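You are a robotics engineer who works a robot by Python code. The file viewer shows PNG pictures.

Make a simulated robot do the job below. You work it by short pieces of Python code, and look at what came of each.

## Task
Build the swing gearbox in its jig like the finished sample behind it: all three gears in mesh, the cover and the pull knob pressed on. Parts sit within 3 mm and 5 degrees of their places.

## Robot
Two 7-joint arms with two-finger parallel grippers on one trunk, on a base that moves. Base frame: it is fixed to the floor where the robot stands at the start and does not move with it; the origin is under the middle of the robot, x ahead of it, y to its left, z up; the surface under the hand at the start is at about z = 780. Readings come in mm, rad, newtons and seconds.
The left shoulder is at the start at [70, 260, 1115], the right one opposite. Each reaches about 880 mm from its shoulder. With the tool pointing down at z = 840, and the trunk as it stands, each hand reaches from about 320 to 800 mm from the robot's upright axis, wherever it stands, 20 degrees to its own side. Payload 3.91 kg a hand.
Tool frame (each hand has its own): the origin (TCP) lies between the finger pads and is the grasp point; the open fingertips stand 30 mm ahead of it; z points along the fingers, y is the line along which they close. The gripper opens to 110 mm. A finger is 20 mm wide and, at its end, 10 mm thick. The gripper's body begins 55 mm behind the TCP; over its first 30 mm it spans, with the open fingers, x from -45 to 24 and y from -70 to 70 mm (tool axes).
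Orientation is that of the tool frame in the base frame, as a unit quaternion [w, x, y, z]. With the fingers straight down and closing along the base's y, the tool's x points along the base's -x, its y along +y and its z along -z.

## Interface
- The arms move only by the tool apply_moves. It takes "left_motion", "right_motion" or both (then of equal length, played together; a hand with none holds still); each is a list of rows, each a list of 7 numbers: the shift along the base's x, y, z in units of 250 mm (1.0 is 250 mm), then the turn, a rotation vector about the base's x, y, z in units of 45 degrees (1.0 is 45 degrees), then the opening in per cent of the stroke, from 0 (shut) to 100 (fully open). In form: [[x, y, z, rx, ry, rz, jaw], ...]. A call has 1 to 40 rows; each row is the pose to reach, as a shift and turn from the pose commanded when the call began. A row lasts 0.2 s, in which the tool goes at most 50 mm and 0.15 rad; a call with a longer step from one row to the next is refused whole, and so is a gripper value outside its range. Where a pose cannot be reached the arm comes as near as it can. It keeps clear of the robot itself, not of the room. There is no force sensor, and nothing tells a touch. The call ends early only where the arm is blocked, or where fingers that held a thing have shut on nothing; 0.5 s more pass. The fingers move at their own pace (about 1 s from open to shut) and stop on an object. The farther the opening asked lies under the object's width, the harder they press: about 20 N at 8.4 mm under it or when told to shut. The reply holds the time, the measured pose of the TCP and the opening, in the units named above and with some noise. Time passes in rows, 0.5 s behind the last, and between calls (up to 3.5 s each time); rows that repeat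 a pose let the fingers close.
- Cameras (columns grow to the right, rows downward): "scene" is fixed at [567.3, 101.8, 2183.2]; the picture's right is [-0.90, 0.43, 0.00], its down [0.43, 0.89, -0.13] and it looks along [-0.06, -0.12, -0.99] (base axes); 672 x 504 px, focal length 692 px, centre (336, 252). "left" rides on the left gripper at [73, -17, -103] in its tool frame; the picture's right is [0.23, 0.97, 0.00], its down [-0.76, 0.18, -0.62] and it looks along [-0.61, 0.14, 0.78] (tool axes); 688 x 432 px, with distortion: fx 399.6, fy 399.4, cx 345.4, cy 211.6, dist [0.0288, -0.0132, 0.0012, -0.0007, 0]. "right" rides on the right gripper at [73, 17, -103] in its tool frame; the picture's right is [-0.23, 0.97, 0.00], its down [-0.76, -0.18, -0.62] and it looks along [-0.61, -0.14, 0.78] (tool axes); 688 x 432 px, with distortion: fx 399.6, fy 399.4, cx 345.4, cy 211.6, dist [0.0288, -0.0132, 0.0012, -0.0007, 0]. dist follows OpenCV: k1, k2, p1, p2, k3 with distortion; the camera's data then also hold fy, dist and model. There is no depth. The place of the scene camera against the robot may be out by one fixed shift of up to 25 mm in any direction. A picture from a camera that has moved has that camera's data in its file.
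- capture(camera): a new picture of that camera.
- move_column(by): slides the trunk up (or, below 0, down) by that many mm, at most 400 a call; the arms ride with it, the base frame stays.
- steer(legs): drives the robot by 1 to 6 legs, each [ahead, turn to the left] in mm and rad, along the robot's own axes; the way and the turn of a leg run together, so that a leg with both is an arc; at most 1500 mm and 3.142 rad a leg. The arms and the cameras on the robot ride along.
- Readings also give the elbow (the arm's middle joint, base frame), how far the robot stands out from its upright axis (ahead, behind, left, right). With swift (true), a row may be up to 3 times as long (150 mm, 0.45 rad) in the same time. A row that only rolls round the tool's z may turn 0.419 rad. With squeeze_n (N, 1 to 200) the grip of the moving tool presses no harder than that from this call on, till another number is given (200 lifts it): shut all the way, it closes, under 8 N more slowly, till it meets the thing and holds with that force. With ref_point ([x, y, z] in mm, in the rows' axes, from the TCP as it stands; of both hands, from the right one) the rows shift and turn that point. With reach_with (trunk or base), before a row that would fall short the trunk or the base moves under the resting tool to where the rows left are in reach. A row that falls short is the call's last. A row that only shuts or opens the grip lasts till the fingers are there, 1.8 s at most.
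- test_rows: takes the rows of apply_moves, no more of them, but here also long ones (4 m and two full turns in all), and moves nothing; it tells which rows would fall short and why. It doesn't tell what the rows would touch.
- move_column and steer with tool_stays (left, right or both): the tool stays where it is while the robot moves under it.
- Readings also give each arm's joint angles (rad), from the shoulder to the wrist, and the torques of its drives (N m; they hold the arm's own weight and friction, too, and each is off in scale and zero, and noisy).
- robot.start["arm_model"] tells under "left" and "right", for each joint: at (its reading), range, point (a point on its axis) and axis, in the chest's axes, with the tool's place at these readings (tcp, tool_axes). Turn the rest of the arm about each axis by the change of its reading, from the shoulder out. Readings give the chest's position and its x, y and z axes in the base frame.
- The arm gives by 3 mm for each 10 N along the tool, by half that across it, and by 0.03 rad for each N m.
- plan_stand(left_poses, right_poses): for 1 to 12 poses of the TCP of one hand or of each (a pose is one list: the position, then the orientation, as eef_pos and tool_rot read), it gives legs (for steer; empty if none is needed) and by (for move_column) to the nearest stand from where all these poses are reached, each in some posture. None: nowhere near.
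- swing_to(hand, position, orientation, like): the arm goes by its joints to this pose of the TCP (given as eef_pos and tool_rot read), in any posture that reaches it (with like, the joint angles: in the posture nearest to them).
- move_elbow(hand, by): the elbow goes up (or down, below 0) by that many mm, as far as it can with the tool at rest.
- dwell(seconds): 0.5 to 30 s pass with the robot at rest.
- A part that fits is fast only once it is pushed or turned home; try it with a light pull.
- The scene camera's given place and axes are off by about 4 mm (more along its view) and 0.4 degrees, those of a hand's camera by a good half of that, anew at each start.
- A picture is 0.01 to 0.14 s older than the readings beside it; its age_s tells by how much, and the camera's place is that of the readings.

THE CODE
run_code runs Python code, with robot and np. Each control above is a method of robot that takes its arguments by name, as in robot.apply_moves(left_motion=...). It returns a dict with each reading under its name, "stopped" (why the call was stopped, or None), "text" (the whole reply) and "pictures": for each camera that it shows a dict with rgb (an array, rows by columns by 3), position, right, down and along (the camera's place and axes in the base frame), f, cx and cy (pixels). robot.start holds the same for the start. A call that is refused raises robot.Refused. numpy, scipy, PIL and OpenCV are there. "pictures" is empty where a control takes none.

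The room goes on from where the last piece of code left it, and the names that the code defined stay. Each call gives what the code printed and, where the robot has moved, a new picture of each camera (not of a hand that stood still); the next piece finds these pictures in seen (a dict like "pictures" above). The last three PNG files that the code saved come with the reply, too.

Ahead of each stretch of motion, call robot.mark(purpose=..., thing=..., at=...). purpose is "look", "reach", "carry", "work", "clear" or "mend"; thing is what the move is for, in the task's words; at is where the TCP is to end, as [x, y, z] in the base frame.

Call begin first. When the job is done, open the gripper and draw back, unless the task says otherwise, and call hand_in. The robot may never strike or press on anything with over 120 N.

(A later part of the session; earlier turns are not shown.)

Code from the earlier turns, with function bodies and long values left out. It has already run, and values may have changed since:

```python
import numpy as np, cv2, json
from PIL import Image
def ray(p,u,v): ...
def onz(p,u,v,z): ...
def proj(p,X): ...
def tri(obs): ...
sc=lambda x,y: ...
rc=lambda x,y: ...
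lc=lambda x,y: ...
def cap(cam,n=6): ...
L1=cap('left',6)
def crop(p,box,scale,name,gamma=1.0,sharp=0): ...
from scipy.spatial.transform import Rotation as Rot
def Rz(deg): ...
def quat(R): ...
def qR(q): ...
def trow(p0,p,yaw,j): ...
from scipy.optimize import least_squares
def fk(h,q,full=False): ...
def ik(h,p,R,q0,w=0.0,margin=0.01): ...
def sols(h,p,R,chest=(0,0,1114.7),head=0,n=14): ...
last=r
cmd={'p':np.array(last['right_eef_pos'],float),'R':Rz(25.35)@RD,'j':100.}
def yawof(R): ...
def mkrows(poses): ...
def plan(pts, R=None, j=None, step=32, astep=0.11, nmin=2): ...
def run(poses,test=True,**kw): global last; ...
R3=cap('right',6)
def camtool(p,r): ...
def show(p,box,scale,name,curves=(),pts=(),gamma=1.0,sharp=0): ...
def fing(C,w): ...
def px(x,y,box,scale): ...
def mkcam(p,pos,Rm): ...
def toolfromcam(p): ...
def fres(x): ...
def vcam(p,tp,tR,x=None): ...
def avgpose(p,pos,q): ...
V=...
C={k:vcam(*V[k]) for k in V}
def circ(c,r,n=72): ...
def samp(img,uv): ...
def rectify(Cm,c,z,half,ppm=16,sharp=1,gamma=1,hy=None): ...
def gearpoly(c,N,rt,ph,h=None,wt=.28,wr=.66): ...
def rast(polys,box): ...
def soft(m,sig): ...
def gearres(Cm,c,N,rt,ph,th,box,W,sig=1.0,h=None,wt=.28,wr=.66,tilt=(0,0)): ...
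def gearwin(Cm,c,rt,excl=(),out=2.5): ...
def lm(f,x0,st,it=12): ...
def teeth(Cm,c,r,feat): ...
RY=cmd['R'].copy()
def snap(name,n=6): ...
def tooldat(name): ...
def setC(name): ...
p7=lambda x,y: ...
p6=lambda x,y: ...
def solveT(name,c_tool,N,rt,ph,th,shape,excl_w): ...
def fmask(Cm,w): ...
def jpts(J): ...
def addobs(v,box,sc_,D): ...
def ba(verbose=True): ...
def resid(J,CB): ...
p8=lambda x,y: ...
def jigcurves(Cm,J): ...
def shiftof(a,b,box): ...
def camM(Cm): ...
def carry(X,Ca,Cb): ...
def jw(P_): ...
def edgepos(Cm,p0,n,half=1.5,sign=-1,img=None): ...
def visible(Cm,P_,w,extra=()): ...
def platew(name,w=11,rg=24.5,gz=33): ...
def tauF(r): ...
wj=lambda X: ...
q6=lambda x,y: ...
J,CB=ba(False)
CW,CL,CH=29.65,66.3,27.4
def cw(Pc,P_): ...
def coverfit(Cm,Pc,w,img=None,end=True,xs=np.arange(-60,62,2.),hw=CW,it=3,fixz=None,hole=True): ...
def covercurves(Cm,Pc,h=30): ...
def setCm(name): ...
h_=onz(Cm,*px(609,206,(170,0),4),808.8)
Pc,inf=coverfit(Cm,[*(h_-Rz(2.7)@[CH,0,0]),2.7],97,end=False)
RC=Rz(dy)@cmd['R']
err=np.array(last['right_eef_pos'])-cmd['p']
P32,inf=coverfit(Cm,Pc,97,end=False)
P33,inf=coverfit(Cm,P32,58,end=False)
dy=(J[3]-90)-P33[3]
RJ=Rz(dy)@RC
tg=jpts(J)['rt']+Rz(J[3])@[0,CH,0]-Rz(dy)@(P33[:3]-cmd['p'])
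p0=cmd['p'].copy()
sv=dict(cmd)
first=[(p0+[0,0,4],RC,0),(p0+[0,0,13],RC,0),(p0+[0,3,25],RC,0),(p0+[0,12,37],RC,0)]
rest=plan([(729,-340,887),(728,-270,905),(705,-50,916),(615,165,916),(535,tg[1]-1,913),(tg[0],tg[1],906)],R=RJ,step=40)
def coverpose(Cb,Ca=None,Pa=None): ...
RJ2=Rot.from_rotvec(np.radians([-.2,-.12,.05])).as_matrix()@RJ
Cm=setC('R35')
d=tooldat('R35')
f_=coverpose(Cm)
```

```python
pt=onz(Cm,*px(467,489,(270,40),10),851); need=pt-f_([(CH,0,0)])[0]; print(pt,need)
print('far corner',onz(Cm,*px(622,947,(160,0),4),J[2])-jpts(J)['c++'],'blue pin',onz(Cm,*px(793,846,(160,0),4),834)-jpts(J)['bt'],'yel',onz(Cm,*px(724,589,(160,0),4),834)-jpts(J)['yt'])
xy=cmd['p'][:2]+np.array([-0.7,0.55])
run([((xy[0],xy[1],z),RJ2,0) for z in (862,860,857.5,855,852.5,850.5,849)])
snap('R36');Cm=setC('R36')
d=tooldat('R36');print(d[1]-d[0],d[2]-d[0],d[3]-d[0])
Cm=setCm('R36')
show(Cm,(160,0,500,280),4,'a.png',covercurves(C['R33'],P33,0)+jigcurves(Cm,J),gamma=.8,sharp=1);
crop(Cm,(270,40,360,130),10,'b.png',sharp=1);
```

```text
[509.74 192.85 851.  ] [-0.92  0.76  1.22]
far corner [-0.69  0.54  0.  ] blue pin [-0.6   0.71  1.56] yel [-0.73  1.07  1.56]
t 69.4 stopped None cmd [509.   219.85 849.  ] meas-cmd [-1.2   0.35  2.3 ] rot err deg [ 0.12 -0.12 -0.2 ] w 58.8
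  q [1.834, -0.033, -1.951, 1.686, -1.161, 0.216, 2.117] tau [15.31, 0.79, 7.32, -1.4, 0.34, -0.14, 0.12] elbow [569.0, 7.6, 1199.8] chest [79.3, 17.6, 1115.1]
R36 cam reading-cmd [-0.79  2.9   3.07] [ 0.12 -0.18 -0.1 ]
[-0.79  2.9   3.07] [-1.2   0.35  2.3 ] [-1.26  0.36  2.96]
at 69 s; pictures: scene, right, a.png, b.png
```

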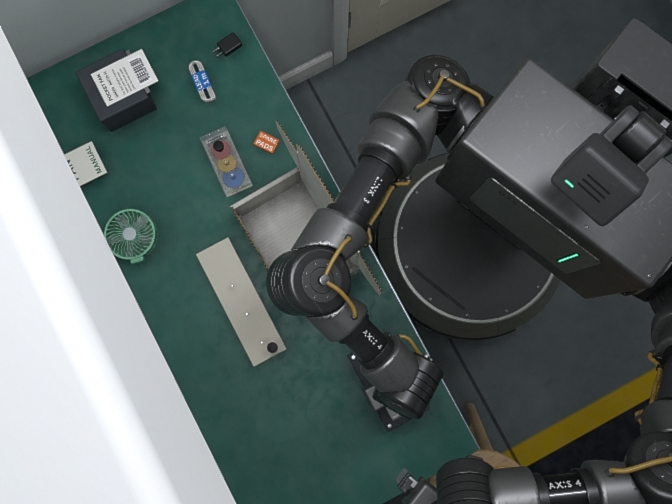

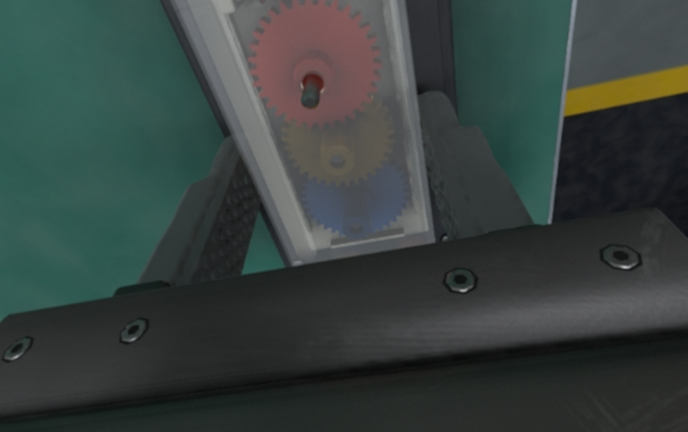

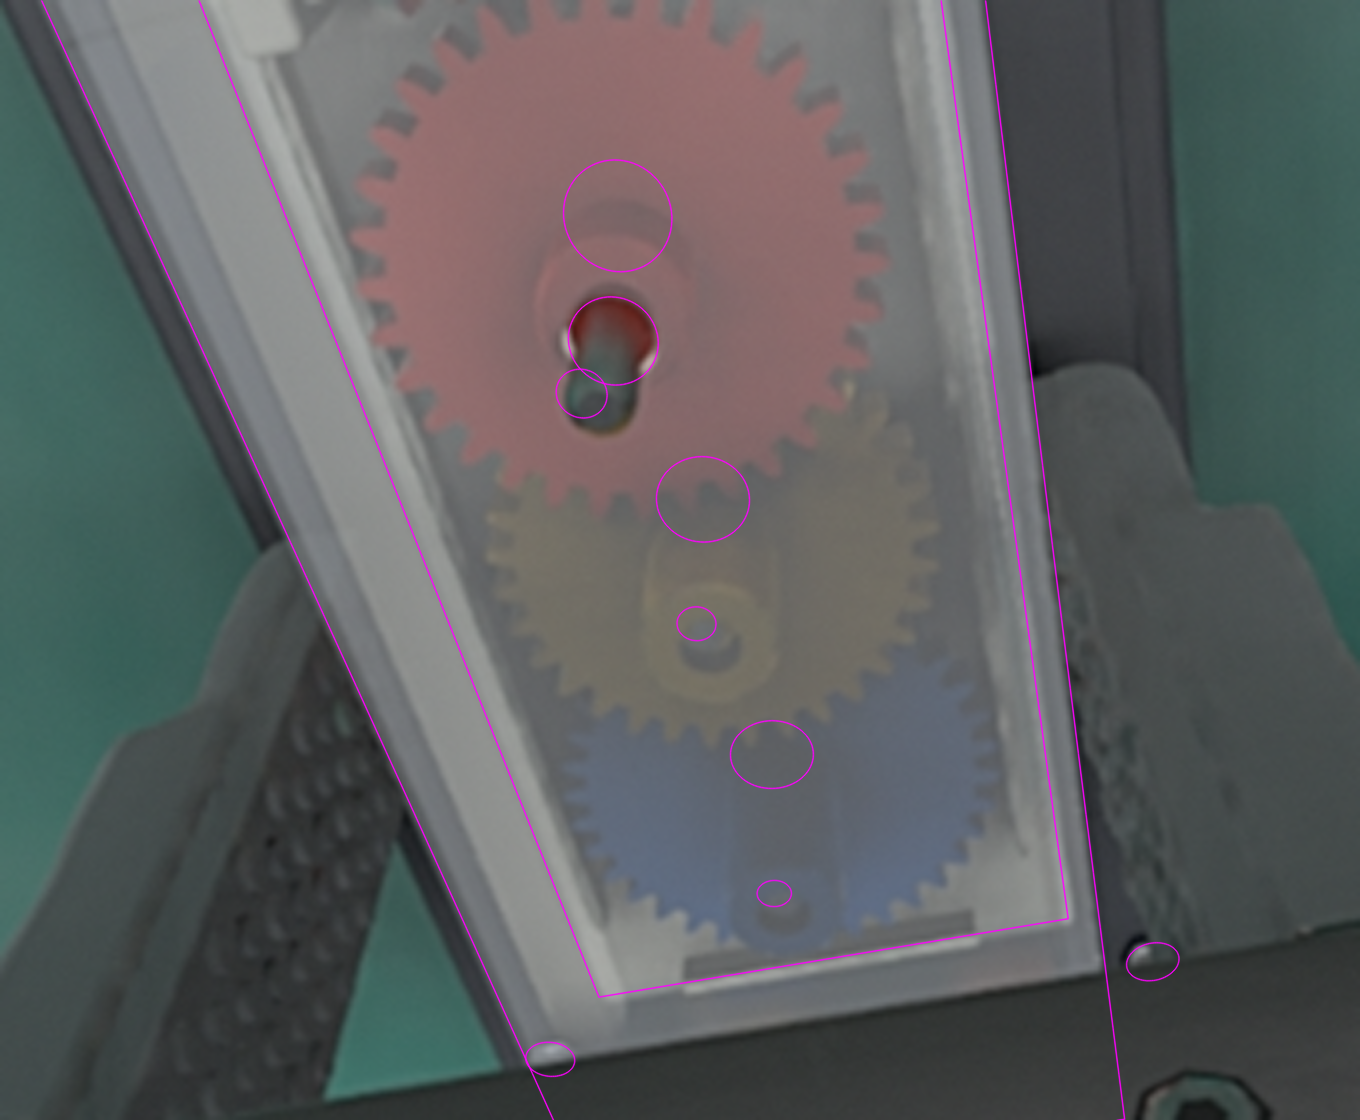

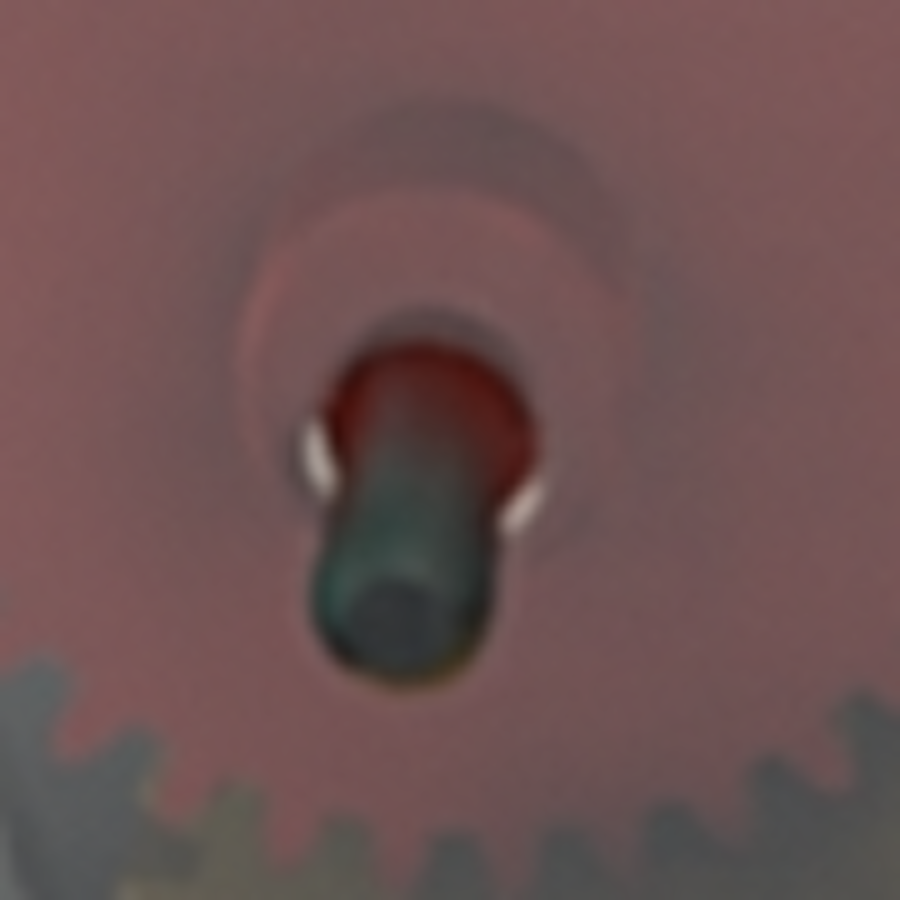

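```python
robot.mark(purpose="work",thing="cover",at=[xy[0],xy[1],850])
run([((xy[0],xy[1],z),RJ2,0) for z in (847,845,843,841.5)])
snap('R37',4);Cm=setC('R37')
d=tooldat('R37');print(d[1]-d[0],d[2]-d[0],d[3]-d[0])
def rel(a,b):
    print('pin tip',shiftof(a,b,(298,94,323,112)),'far rib',shiftof(a,b,(326,222,408,250)),'worm post',shiftof(a,b,(216,2,240,22)),'gear',shiftof(a,b,(350,20,390,110)),'cover L edge',shiftof(a,b,(262,215,290,255)),'hole',shiftof(a,b,(298,78,304,92)))
rel('R36','R37')
Image.fromarray(np.hstack([crop(C[k],(270,40,360,130),8,None,sharp=1) for k in ['R36','R37']])).save('b.png')
show(Cm,(160,0,500,280),4,'a.png',covercurves(C['R33'],P33,0),gamma=.8,sharp=1);
```

```text
t 70.4 stopped None cmd [509.   219.85 841.5 ] meas-cmd [-1.2   0.45  9.7 ] rot err deg [ 0.12 -0.12 -0.2 ] w 58.8
  q [1.831, -0.033, -1.951, 1.681, -1.161, 0.215, 2.114] tau [9.87, -0.53, 2.82, -0.23, 0.65, -0.26, 0.2] elbow [569.8, 6.7, 1199.9] chest [78.6, 16.2, 1114.4]
R37 cam reading-cmd [-0.82  2.94 10.42] [ 0.14 -0.26 -0.11]
[-0.82  2.94 10.42] [-1.2   0.45  9.7 ] [-0.79 -0.15  9.65]
pin tip (array([-0.08,  0.04]), 0.09) far rib (array([ 0.06, -0.04]), 0.06) worm post (array([0.03, 0.21]), 0.06) gear (array([-0.09,  0.14]), 0.15) cover L edge (array([-0.08, -0.16]), 0.03) hole (array([ 0.01, -0.07]), 0.07)
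at 70 s; pictures: scene, b.png, a.png
```

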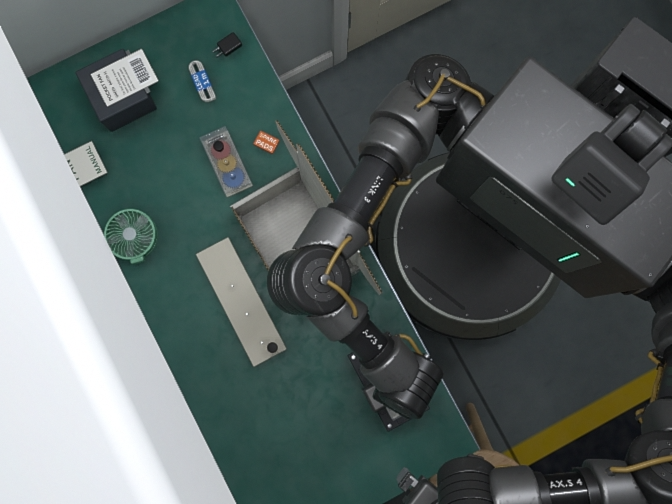

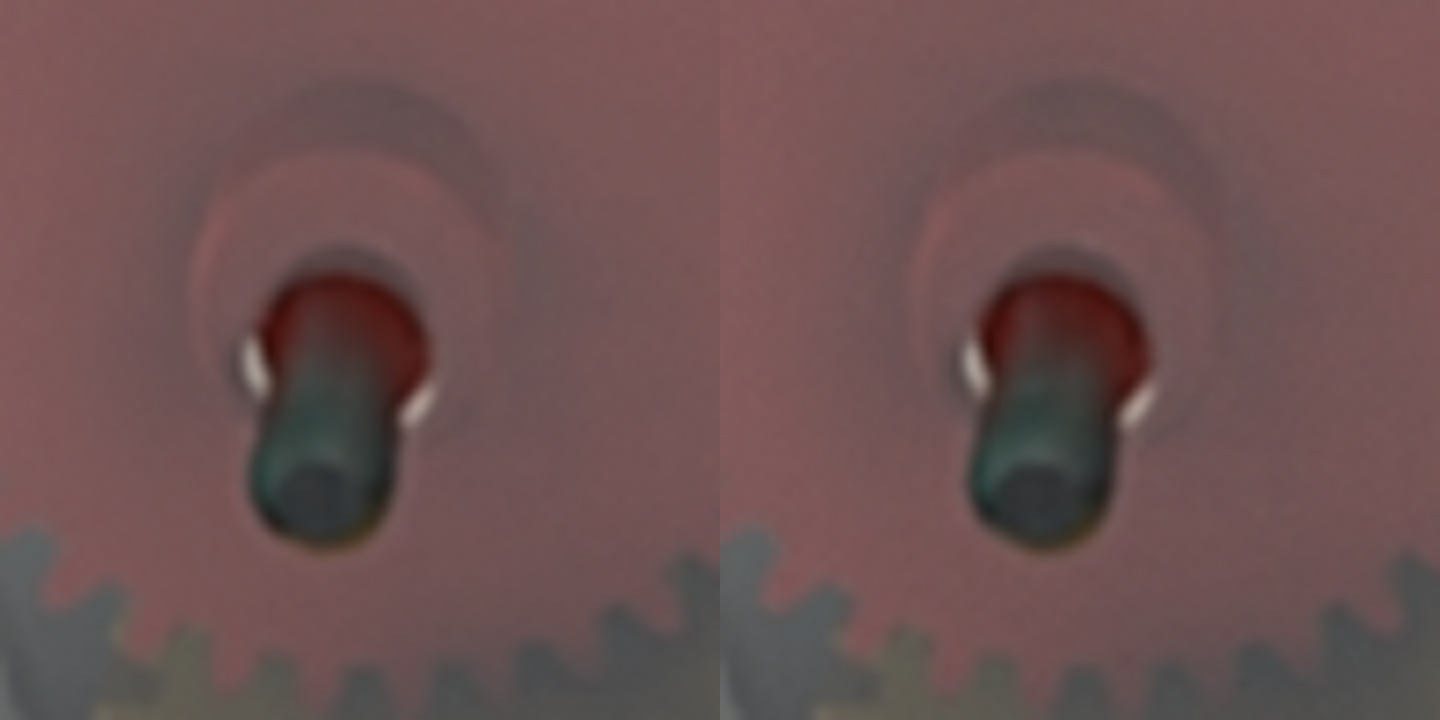

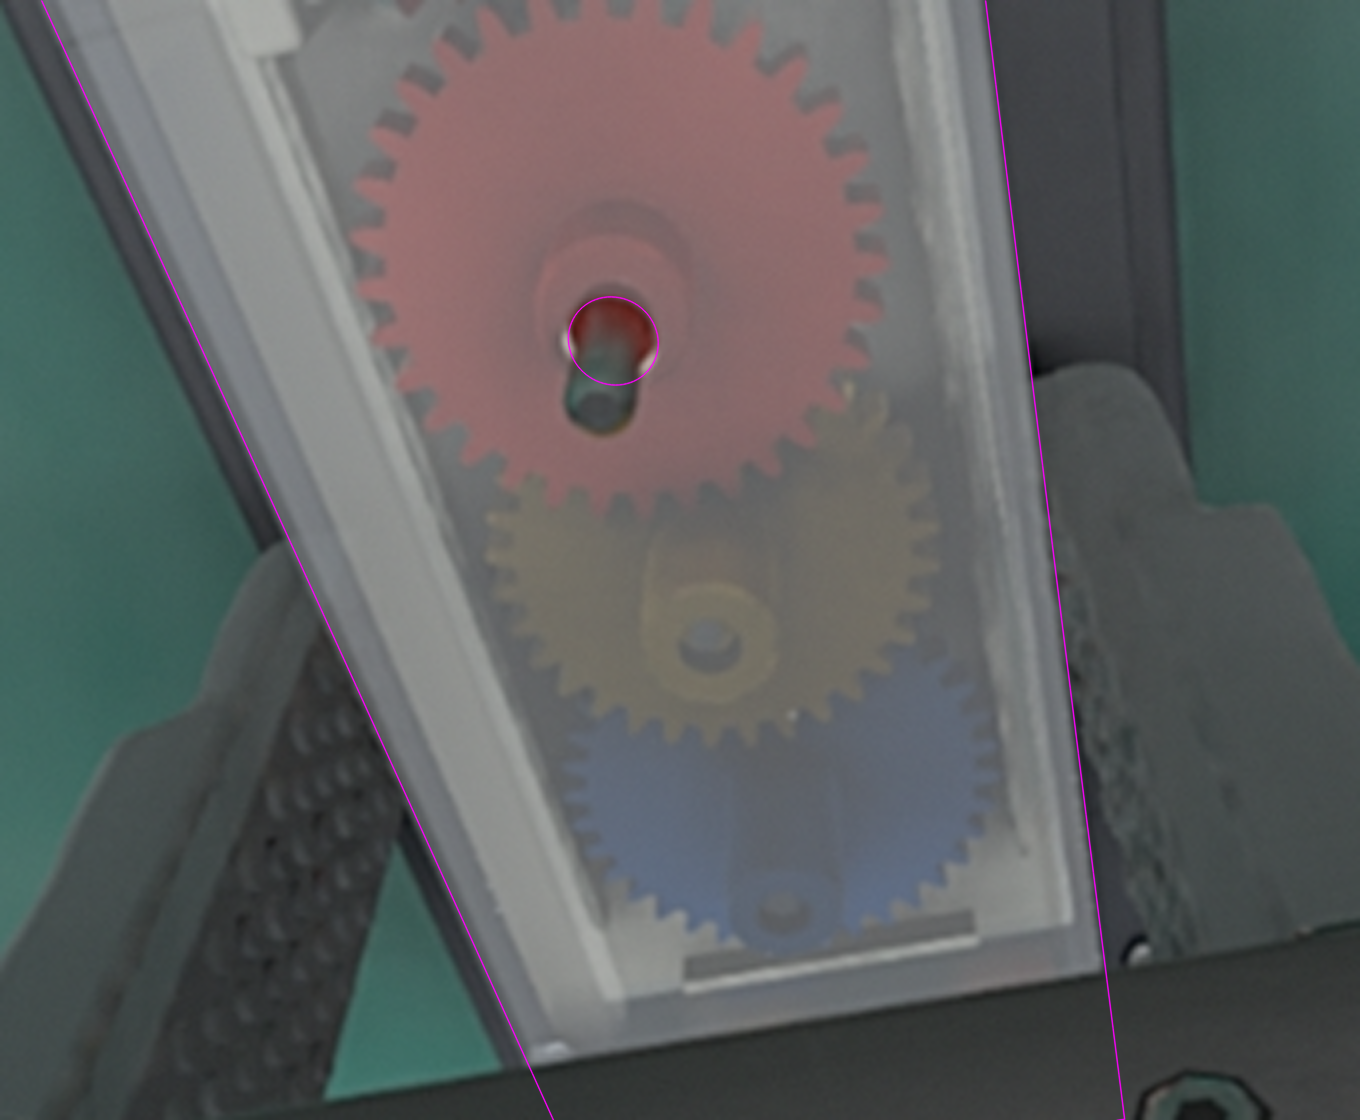

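```python
robot.mark(purpose="work",thing="cover",at=[xy[0],xy[1],852])
run([((xy[0],xy[1],z),RJ2,0) for z in (846,850,852.5,853.8)])
snap('R38',4);Cm=setC('R38')
d=tooldat('R38');print(d[1]-d[0],d[2]-d[0],d[3]-d[0])
rel('R37','R38')
Image.fromarray(np.hstack([crop(C[k],(270,40,360,130),8,None,sharp=1) for k in ['R37','R38']])).save('b.png')
```

```text
t 71.6 stopped None cmd [509.   219.85 853.8 ] meas-cmd [0.3  0.95 0.6 ] rot err deg [ 0.12  0.04 -0.03] w 58.8
  q [1.836, -0.03, -1.944, 1.688, -1.166, 0.218, 2.117] tau [18.5, 1.78, 8.2, -1.97, 0.02, 0.22, 0.02] elbow [567.7, 6.4, 1202.8] chest [81.4, 16.8, 1114.7]
R38 cam reading-cmd [-0.09  2.05 -0.61] [ 0.16 -0.05 -0.19]
[-0.09  2.05 -0.61] [0.3  0.95 0.6 ] [ 0.59 -0.4   0.16]
pin tip (array([ 0.14, -0.08]), 0.07) far rib (array([-0.07, -0.03]), 0.06) worm post (array([-0.01, -0.1 ]), 0.07) gear (array([ 0.08, -0.1 ]), 0.15) cover L edge (array([0.64, 0.2 ]), 0.14) hole (array([-0.  ,  0.06]), 0.07)
at 72 s; pictures: scene, b.png
```

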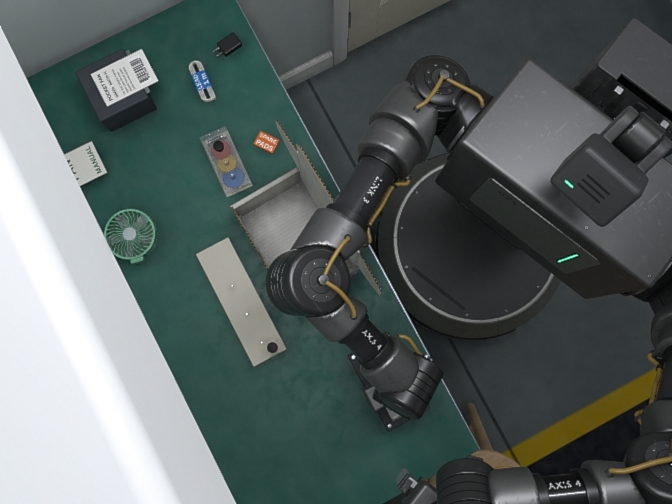

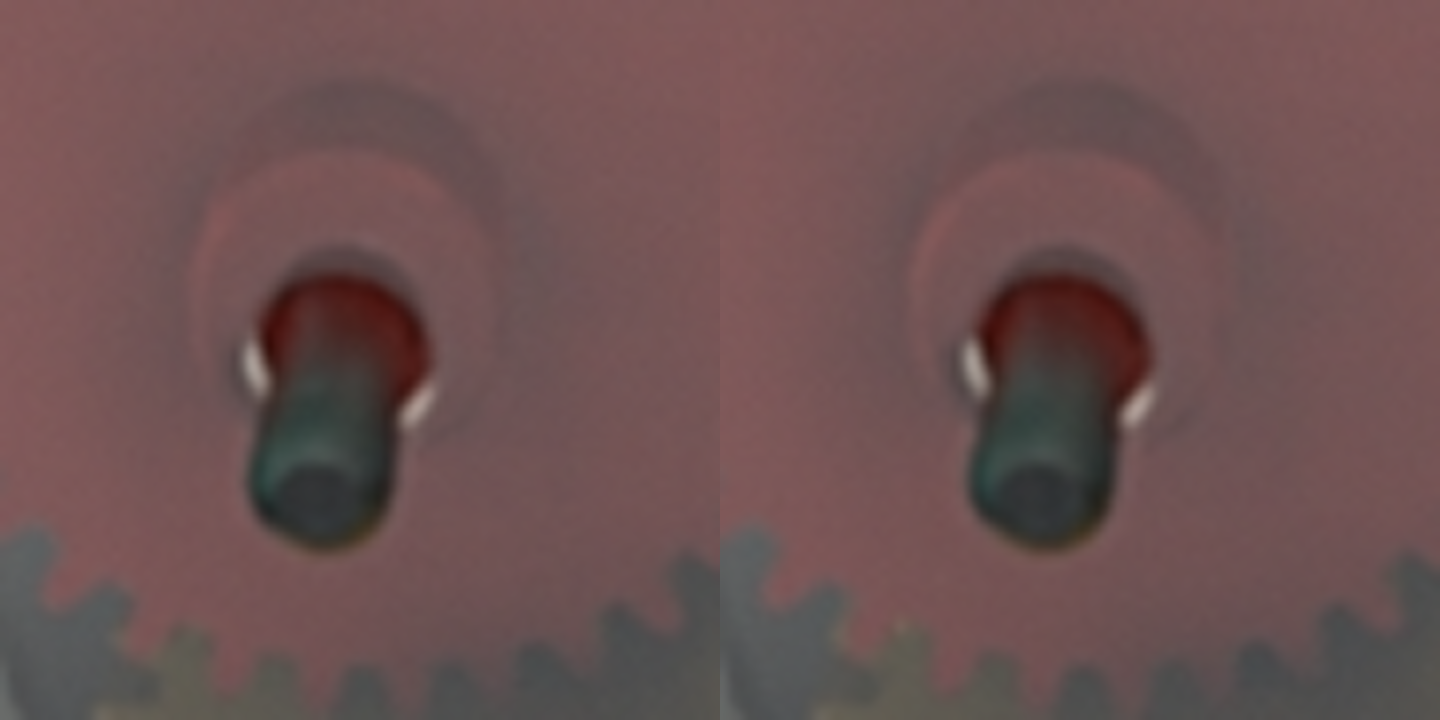

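```python
for a,b in [('R36','R37'),('R37','R38')]:
    print(a,b,'jig right edge',shiftof(a,b,(444,0,465,85)),'screw',shiftof(a,b,(438,232,448,242)),'table edge/floor',shiftof(a,b,(550,70,600,130)),'jig left edge',shiftof(a,b,(160,10,178,30)))
A=C['R37']['rgbf'];B=C['R38']['rgbf']
D=np.clip(128+6*(B/B.mean()*A.mean()-A),0,255).astype(np.uint8)
Image.fromarray(cv2.resize(D,None,fx=2,fy=2)).save('a.png')
```

```text
R36 R37 jig right edge (array([0.1 , 0.35]), 0.09) screw (array([0.11, 0.04]), 0.06) table edge/floor (array([ 0.36, -0.25]), 0.04) jig left edge (array([0.11, 0.42]), 0.08)
R37 R38 jig right edge (array([-0.16,  3.47]), 0.11) screw (array([-0.54, -3.29]), 0.28) table edge/floor (array([-1.79, -0.33]), 0.04) jig left edge (array([ 0.52, -2.45]), 0.69)
at 72 s; pictures: a.png
```

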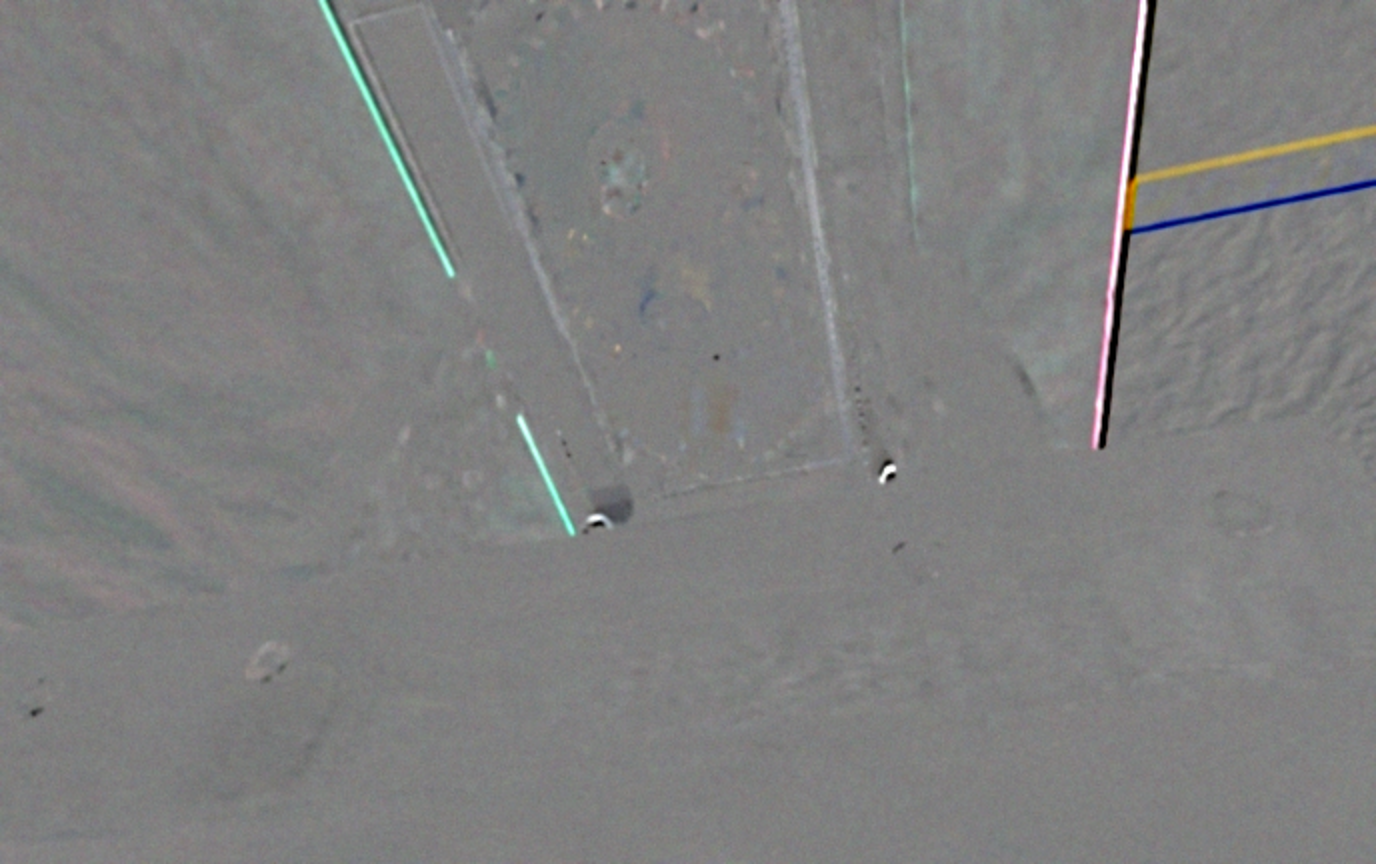

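```python
robot.mark(purpose="work",thing="cover",at=[xy[0],xy[1],850])
run([((xy[0]-.1,xy[1],z),RJ2,0) for z in (852.8,851.3,850)])
snap('R39',4);Cm=setC('R39')
d=tooldat('R39');print(d[1]-d[0],d[2]-d[0],d[3]-d[0])
rel('R36','R39')
for a,b in [('R36','R39')]:
    print(a,b,'screw',shiftof(a,b,(438,232,448,242)),'table edge/floor',shiftof(a,b,(550,70,600,130)),'jig block',shiftof(a,b,(176,1,212,25)))
A=C['R36']['rgbf'];B=C['R39']['rgbf']
D=np.clip(128+6*(B/B.mean()*A.mean()-A),0,255).astype(np.uint8)
Image.fromarray(cv2.resize(D,None,fx=2,fy=2)).save('a.png')
C['R3']=vcam(*V['R3'])
Image.fromarray(np.hstack([crop(C['R3'],(335,135,395,200),10,None,gamma=.55,sharp=1),crop(L1,(218,60,278,125),10,None,gamma=.55,sharp=.5)])).save('b.png')
```

```text
t 72.4 stopped None cmd [508.9  219.85 850.  ] meas-cmd [ 0.   -0.55  1.5 ] rot err deg [ 0.2  -0.04 -0.2 ] w 58.8
  q [1.841, -0.033, -1.96, 1.691, -1.148, 0.218, 2.122] tau [16.11, 0.64, 6.58, -1.84, 0.18, -0.05, -0.05] elbow [565.0, 9.2, 1202.0] chest [81.2, 16.6, 1114.6]
R39 cam reading-cmd [0.8  0.98 1.51] [ 0.07 -0.17 -0.26]
[0.8  0.98 1.51] [ 0.   -0.55  1.5 ] [ 0.83 -0.83  1.74]
pin tip (array([ 0.1 , -0.06]), 0.09) far rib (array([ 0.04, -0.07]), 0.06) worm post (array([0.02, 0.11]), 0.04) gear (array([ 0.02, -0.07]), 0.12) cover L edge (array([0.24, 0.17]), 0.04) hole (array([-0.03, -0.06]), 0.04)
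R36 R39 screw (array([0.41, 0.38]), 0.21) table edge/floor (array([ 0.5 , -0.45]), 0.04) jig block (array([0.26, 0.64]), 0.04)
at 72 s; pictures: scene, a.png, b.png
```

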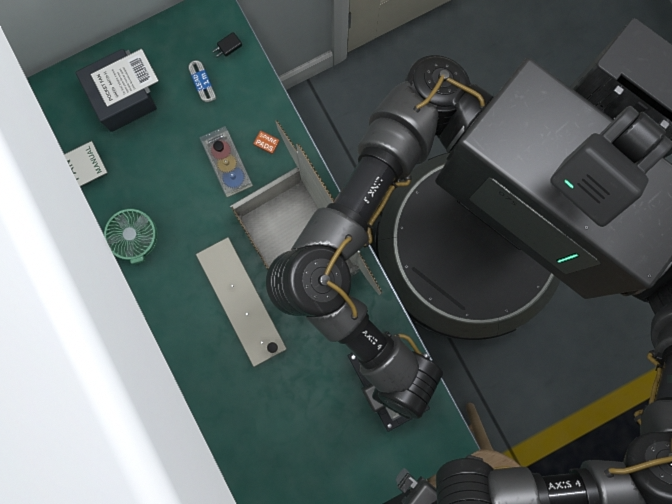

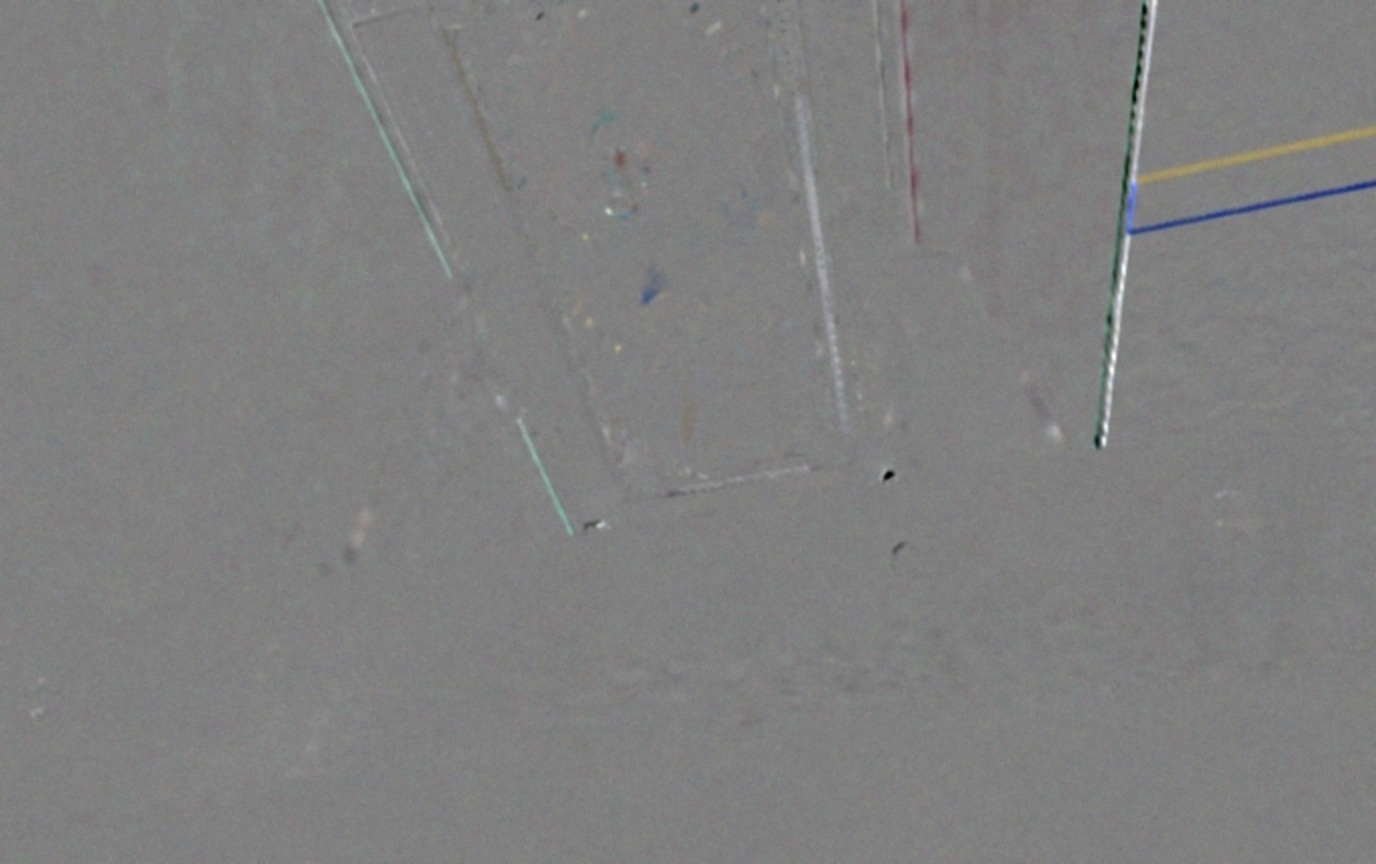

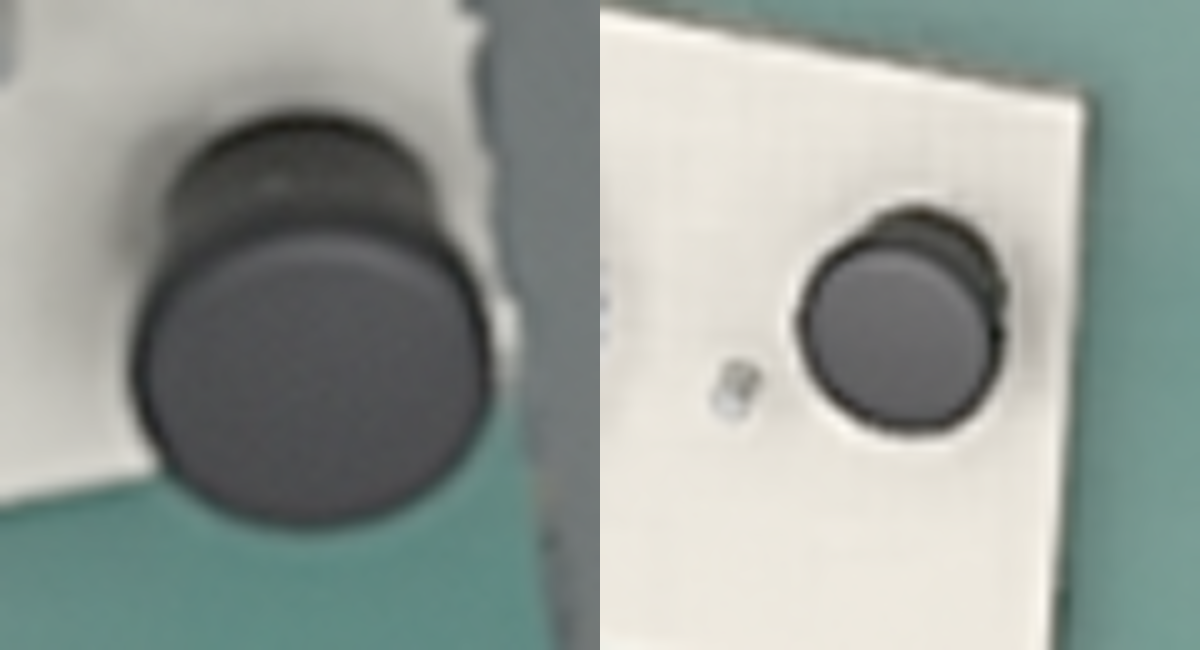

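```python
robot.mark(purpose="clear",thing="cover",at=[509,219.8,893])
p0=np.array([508.9,219.85,851.2])
run([(p0,RJ2,78)]+[(p0+[0,dy_,dz],RJ2,78) for dy_,dz in [(0,6),(0,18),(-3,32),(-8,42)]])
snap('R40');Cm=setC('R40')
show(Cm,(200,0,480,250),5,'a.png',jigcurves(Cm,J),gamma=.8,sharp=1);
robot.mark(purpose="reach",thing="pull knob",at=[688.5,58,862])
run(plan([(560,180,896),(660,85,886),(688.5,58,862)],R=RY,j=38,step=40))
snap('R41');Cm=setC('R41')
d=tooldat('R41');print(d[1]-d[0],d[2]-d[0],d[3]-d[0])
crop(Cm,(280,40,390,150),10,'b.png',gamma=.6,sharp=1);
```

```text
t 73.8 stopped None cmd [508.9  211.85 893.2 ] meas-cmd [-1.7   0.35  1.2 ] rot err deg [ 0.29 -0.12 -0.2 ] w 85.3
  q [1.913, 0.002, -1.901, 1.742, -1.194, 0.279, 2.142] tau [17.05, 1.52, 7.77, -2.25, 0.12, 0.15, 0.03] elbow [565.8, -8.8, 1232.7] chest [81.4, 16.4, 1114.5]
R40 cam reading-cmd [-0.11  1.27  0.16] [ 0.18 -0.23 -0.23]
t 76.1 stopped None cmd [688.5  58.  862. ] meas-cmd [-1.1 -0.4  0.1] rot err deg [-0.    0.    0.03] w 41.9
  q [1.901, 0.415, -2.142, 1.62, -1.124, 0.279, 1.585] tau [18.78, -1.13, 7.05, -1.85, 0.1, 0.06, 0.09] elbow [619.0, -157.2, 1216.0] chest [81.3, 16.7, 1114.5]
R41 cam reading-cmd [-1.44 -0.88 -0.95] [-0.05 -0.05  0.14]
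[-1.44 -0.88 -0.95] [-1.1 -0.4  0.1] [ 0.36 -2.84  0.1 ]
at 76 s; pictures: scene, right, a.png, b.png
```

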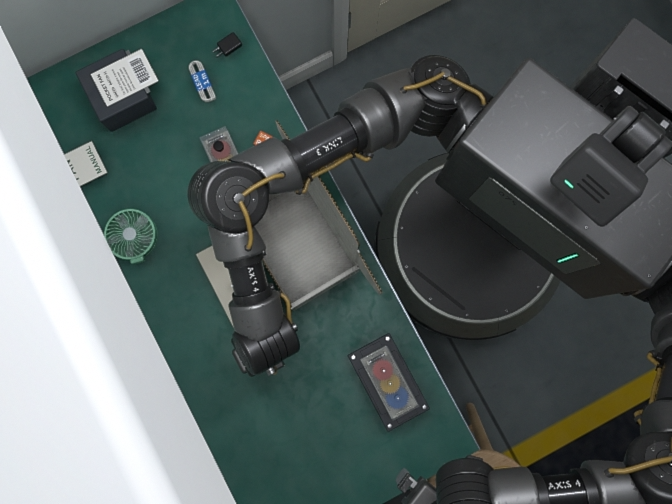

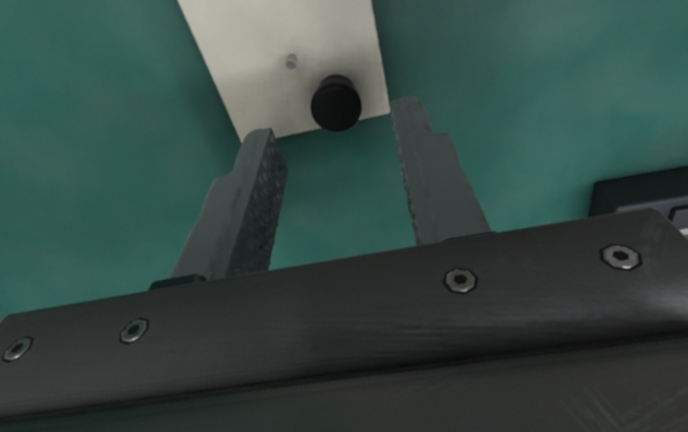

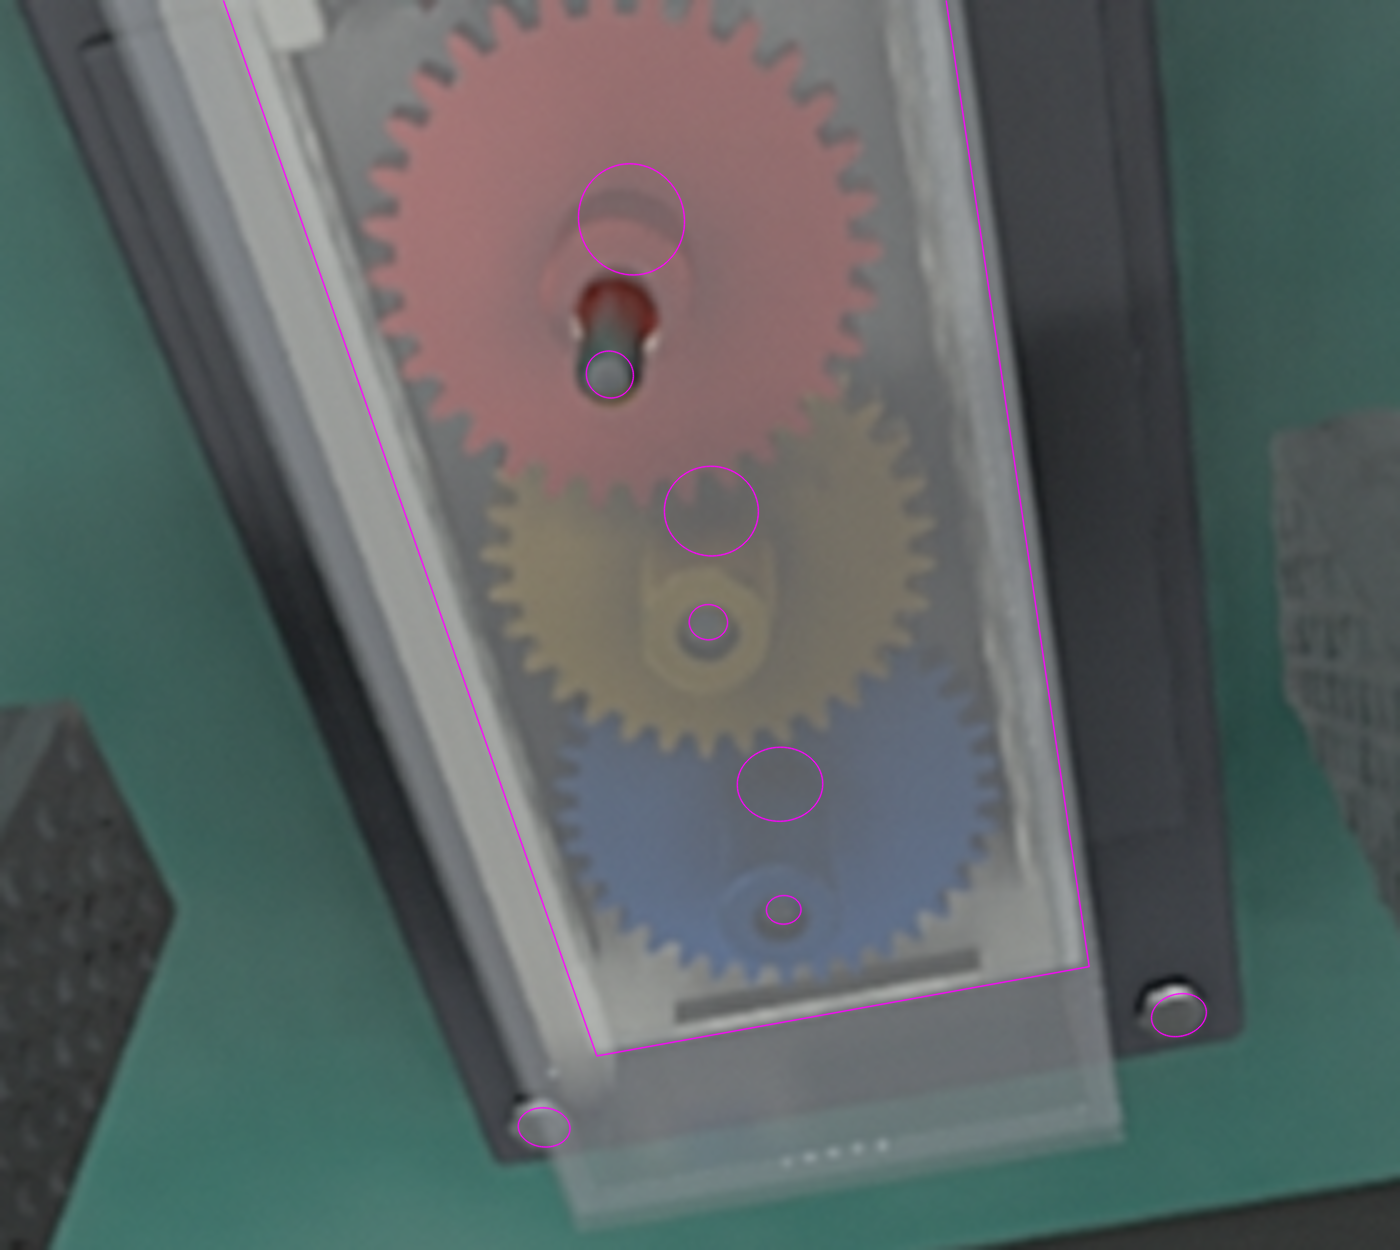

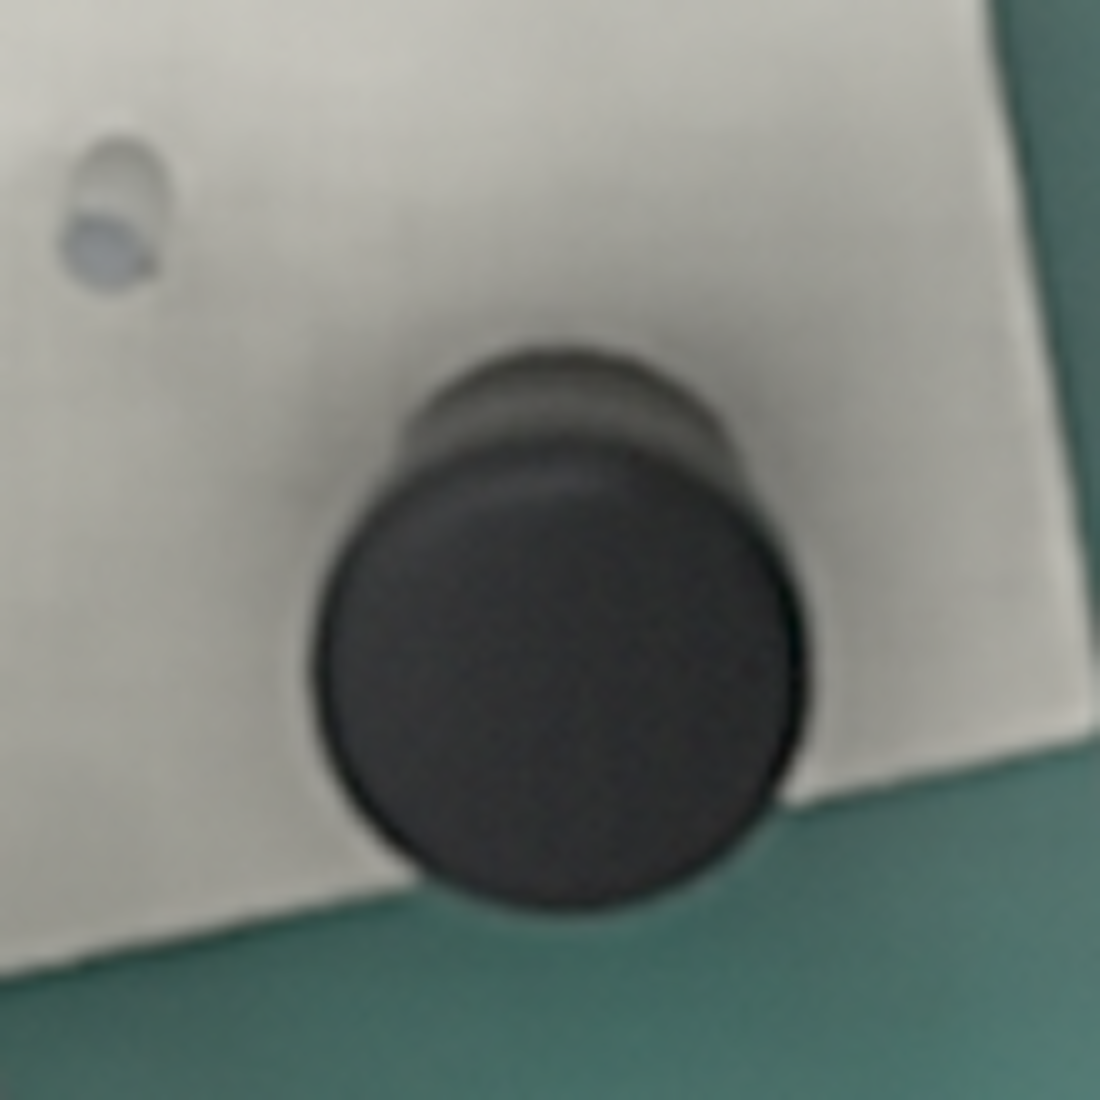

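```python
def knobobs(Cm,K,arcs,half=1.5,w=None):
    x,y,z0,z1,rs,rc_=K;O=[]
    v=np.array([x,y])-Cm['position'][:2];a0=np.degrees(np.arctan2(v[1],v[0]))
    g=cv2.cvtColor(Cm['rgbf'],cv2.COLOR_RGB2GRAY)
    for kind,angs in arcs:
        for a in angs:
            n=Rz(a0+a)@[1,0,0];p0=np.array([x,y,z1 if kind else z0])+n*(rc_ if kind else rs)
            if w is not None and not visible(Cm,p0,w): continue
            t,am=edgepos(Cm,p0,n,half,1,g);O.append((Cm,kind,proj(Cm,p0+t*n)[0]))
    return O
def knobres(O,K):
    return np.array([np.linalg.norm(onz(Cm,*uv,K[3] if k else K[2])[:2]-K[:2])-(K[5] if k else K[4]) for Cm,k,uv in O])
arcs=[(1,np.arange(-90,91,10)),(0,np.arange(120,241,10))]
C3=vcam(R3,V['R3'][1],toolfromcam(R3)[1])
K=np.array([688.5,58.5,785.3,801.5,7.8,10.2])
for it in range(4):
    O=knobobs(C['R41'],K,arcs,2 if it<2 else 1)+knobobs(C3,K,[(1,np.arange(-90,51,10)),(0,np.arange(110,251,10))],2 if it<2 else 1)
    o=least_squares(lambda k:np.r_[knobres(O,k),(k[2]-785.3)*.15],K,loss='soft_l1',f_scale=.15);K=o.x;print(K,np.sqrt(np.mean(o.fun**2)))
kc=lambda Cm,K:[proj(Cm,circ((K[0],K[1],K[2]),K[4])),proj(Cm,circ((K[0],K[1],K[3]),K[5]))]
Image.fromarray(np.hstack([show(C['R41'],(295,60,375,140),8,None,kc(C['R41'],K),gamma=.6),show(C3,(325,125,405,205),8,None,kc(C3,K),gamma=.6)])).save('a.png')
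print('peg',onz(C['R41'],*px(108,252,(280,40),10),792))
```

```text
[689.1   59.46 785.   801.96   8.64  10.67] 0.2512715722433492
[689.16  59.49 785.07 802.09   8.69  10.69] 0.28118484795633125
[689.16  59.49 785.06 802.07   8.69  10.7 ] 0.27499592577702314
[689.16  59.49 785.07 802.07   8.69  10.7 ] 0.2747795691679858
peg [705.47  41.12 792.  ]
at 76 s; pictures: a.png
```

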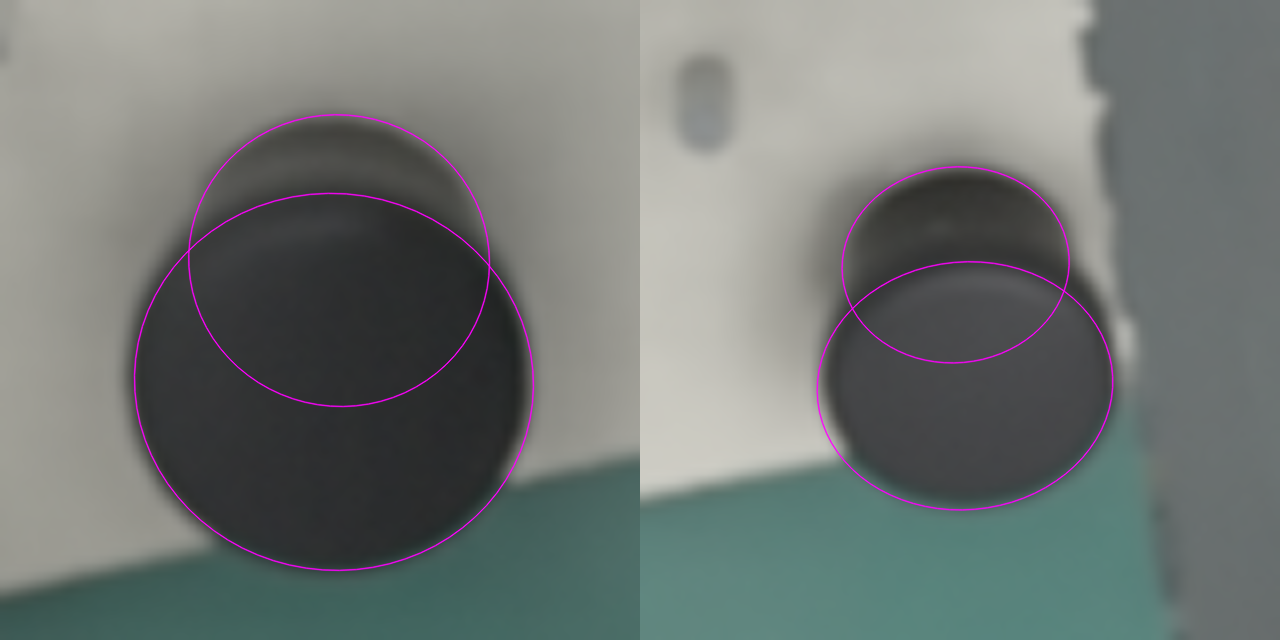

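```python
robot.mark(purpose="reach",thing="pull knob",at=[689.4,59.5,823.5])
run(plan([(689.4,59.5,846),(689.4,59.5,823.5)],step=13))
err=np.array(last['right_eef_pos'])-cmd['p']; assert np.abs(err).max()<3,err
snap('R42',5);Cm=setC('R42')
def knobfit(Cm,K,w,arcs=arcs,free=(0,1)):
    K=K.copy()
    for it in range(3):
        O=knobobs(Cm,K,arcs,2 if it<1 else 1,w)
        def f(x):
            k=K.copy();k[list(free)]=x;return knobres(O,k)
        o=least_squares(f,K[list(free)],loss='soft_l1',f_scale=.15);K[list(free)]=o.x
    return K,round(float(np.sqrt(np.mean(o.fun**2))),3),len(O)
print(knobfit(C['R41'],K,None,free=(0,1,3,4,5)))
K42,e,n=knobfit(Cm,K,42,free=(0,1,3,4,5));print(K42,e,n)
assert e<.3 and np.abs(K42[:2]-cmd['p'][:2]).max()<1.6
run([(cmd['p'],cmd['R'],0)],test=False)
snap('R43',6);Cm=setC('R43')
K43,e,n=knobfit(Cm,K42,None,arcs=[(1,np.arange(-50,51,10)),(0,np.arange(130,231,10))]);print(K43,e,n)
Image.fromarray(np.hstack([show(C['R42'],(285,85,385,185),7,None,kc(C['R42'],K42),gamma=.6),show(Cm,(285,85,385,185),7,None,kc(Cm,K43),gamma=.6)])).save('a.png')
```

```text
t 77.5 stopped None cmd [689.4  59.5 823.5] meas-cmd [-0.1 -0.7  0.5] rot err deg [-0.    0.    0.03] w 41.9
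  q [1.822, 0.401, -2.15, 1.585, -1.089, 0.223, 1.573] tau [18.54, -1.67, 6.98, -1.64, 0.12, 0.04, 0.04] elbow [623.3, -147.8, 1182.8] chest [81.4, 16.6, 1114.5]
R42 cam reading-cmd [-1.09 -0.37  0.5 ] [-0.09 -0.05  0.09]
(array([689.57,  59.84, 785.07, 801.13,   9.05,  10.9 ]), 0.033, 32)
[689.56  59.14 785.07 801.32   9.03  10.99] 0.039 32
t 78.5 stopped None cmd [689.4  59.5 823.5] meas-cmd [ 0.3 -0.6  0. ] rot err deg [-0.    0.    0.03] w 20.7
  q [1.82, 0.401, -2.15, 1.581, -1.089, 0.223, 1.573] tau [18.56, -1.54, 7.88, -1.9, -0.06, 0.15, 0.02] elbow [623.3, -147.8, 1182.8] chest [81.4, 16.7, 1114.5]
R43 cam reading-cmd [-0.72 -0.26  0.1 ] [-0.09 -0.03  0.09]
[689.96  59.54 785.07 801.32   9.03  10.99] 0.103 22
at 79 s; pictures: scene, right, a.png
```

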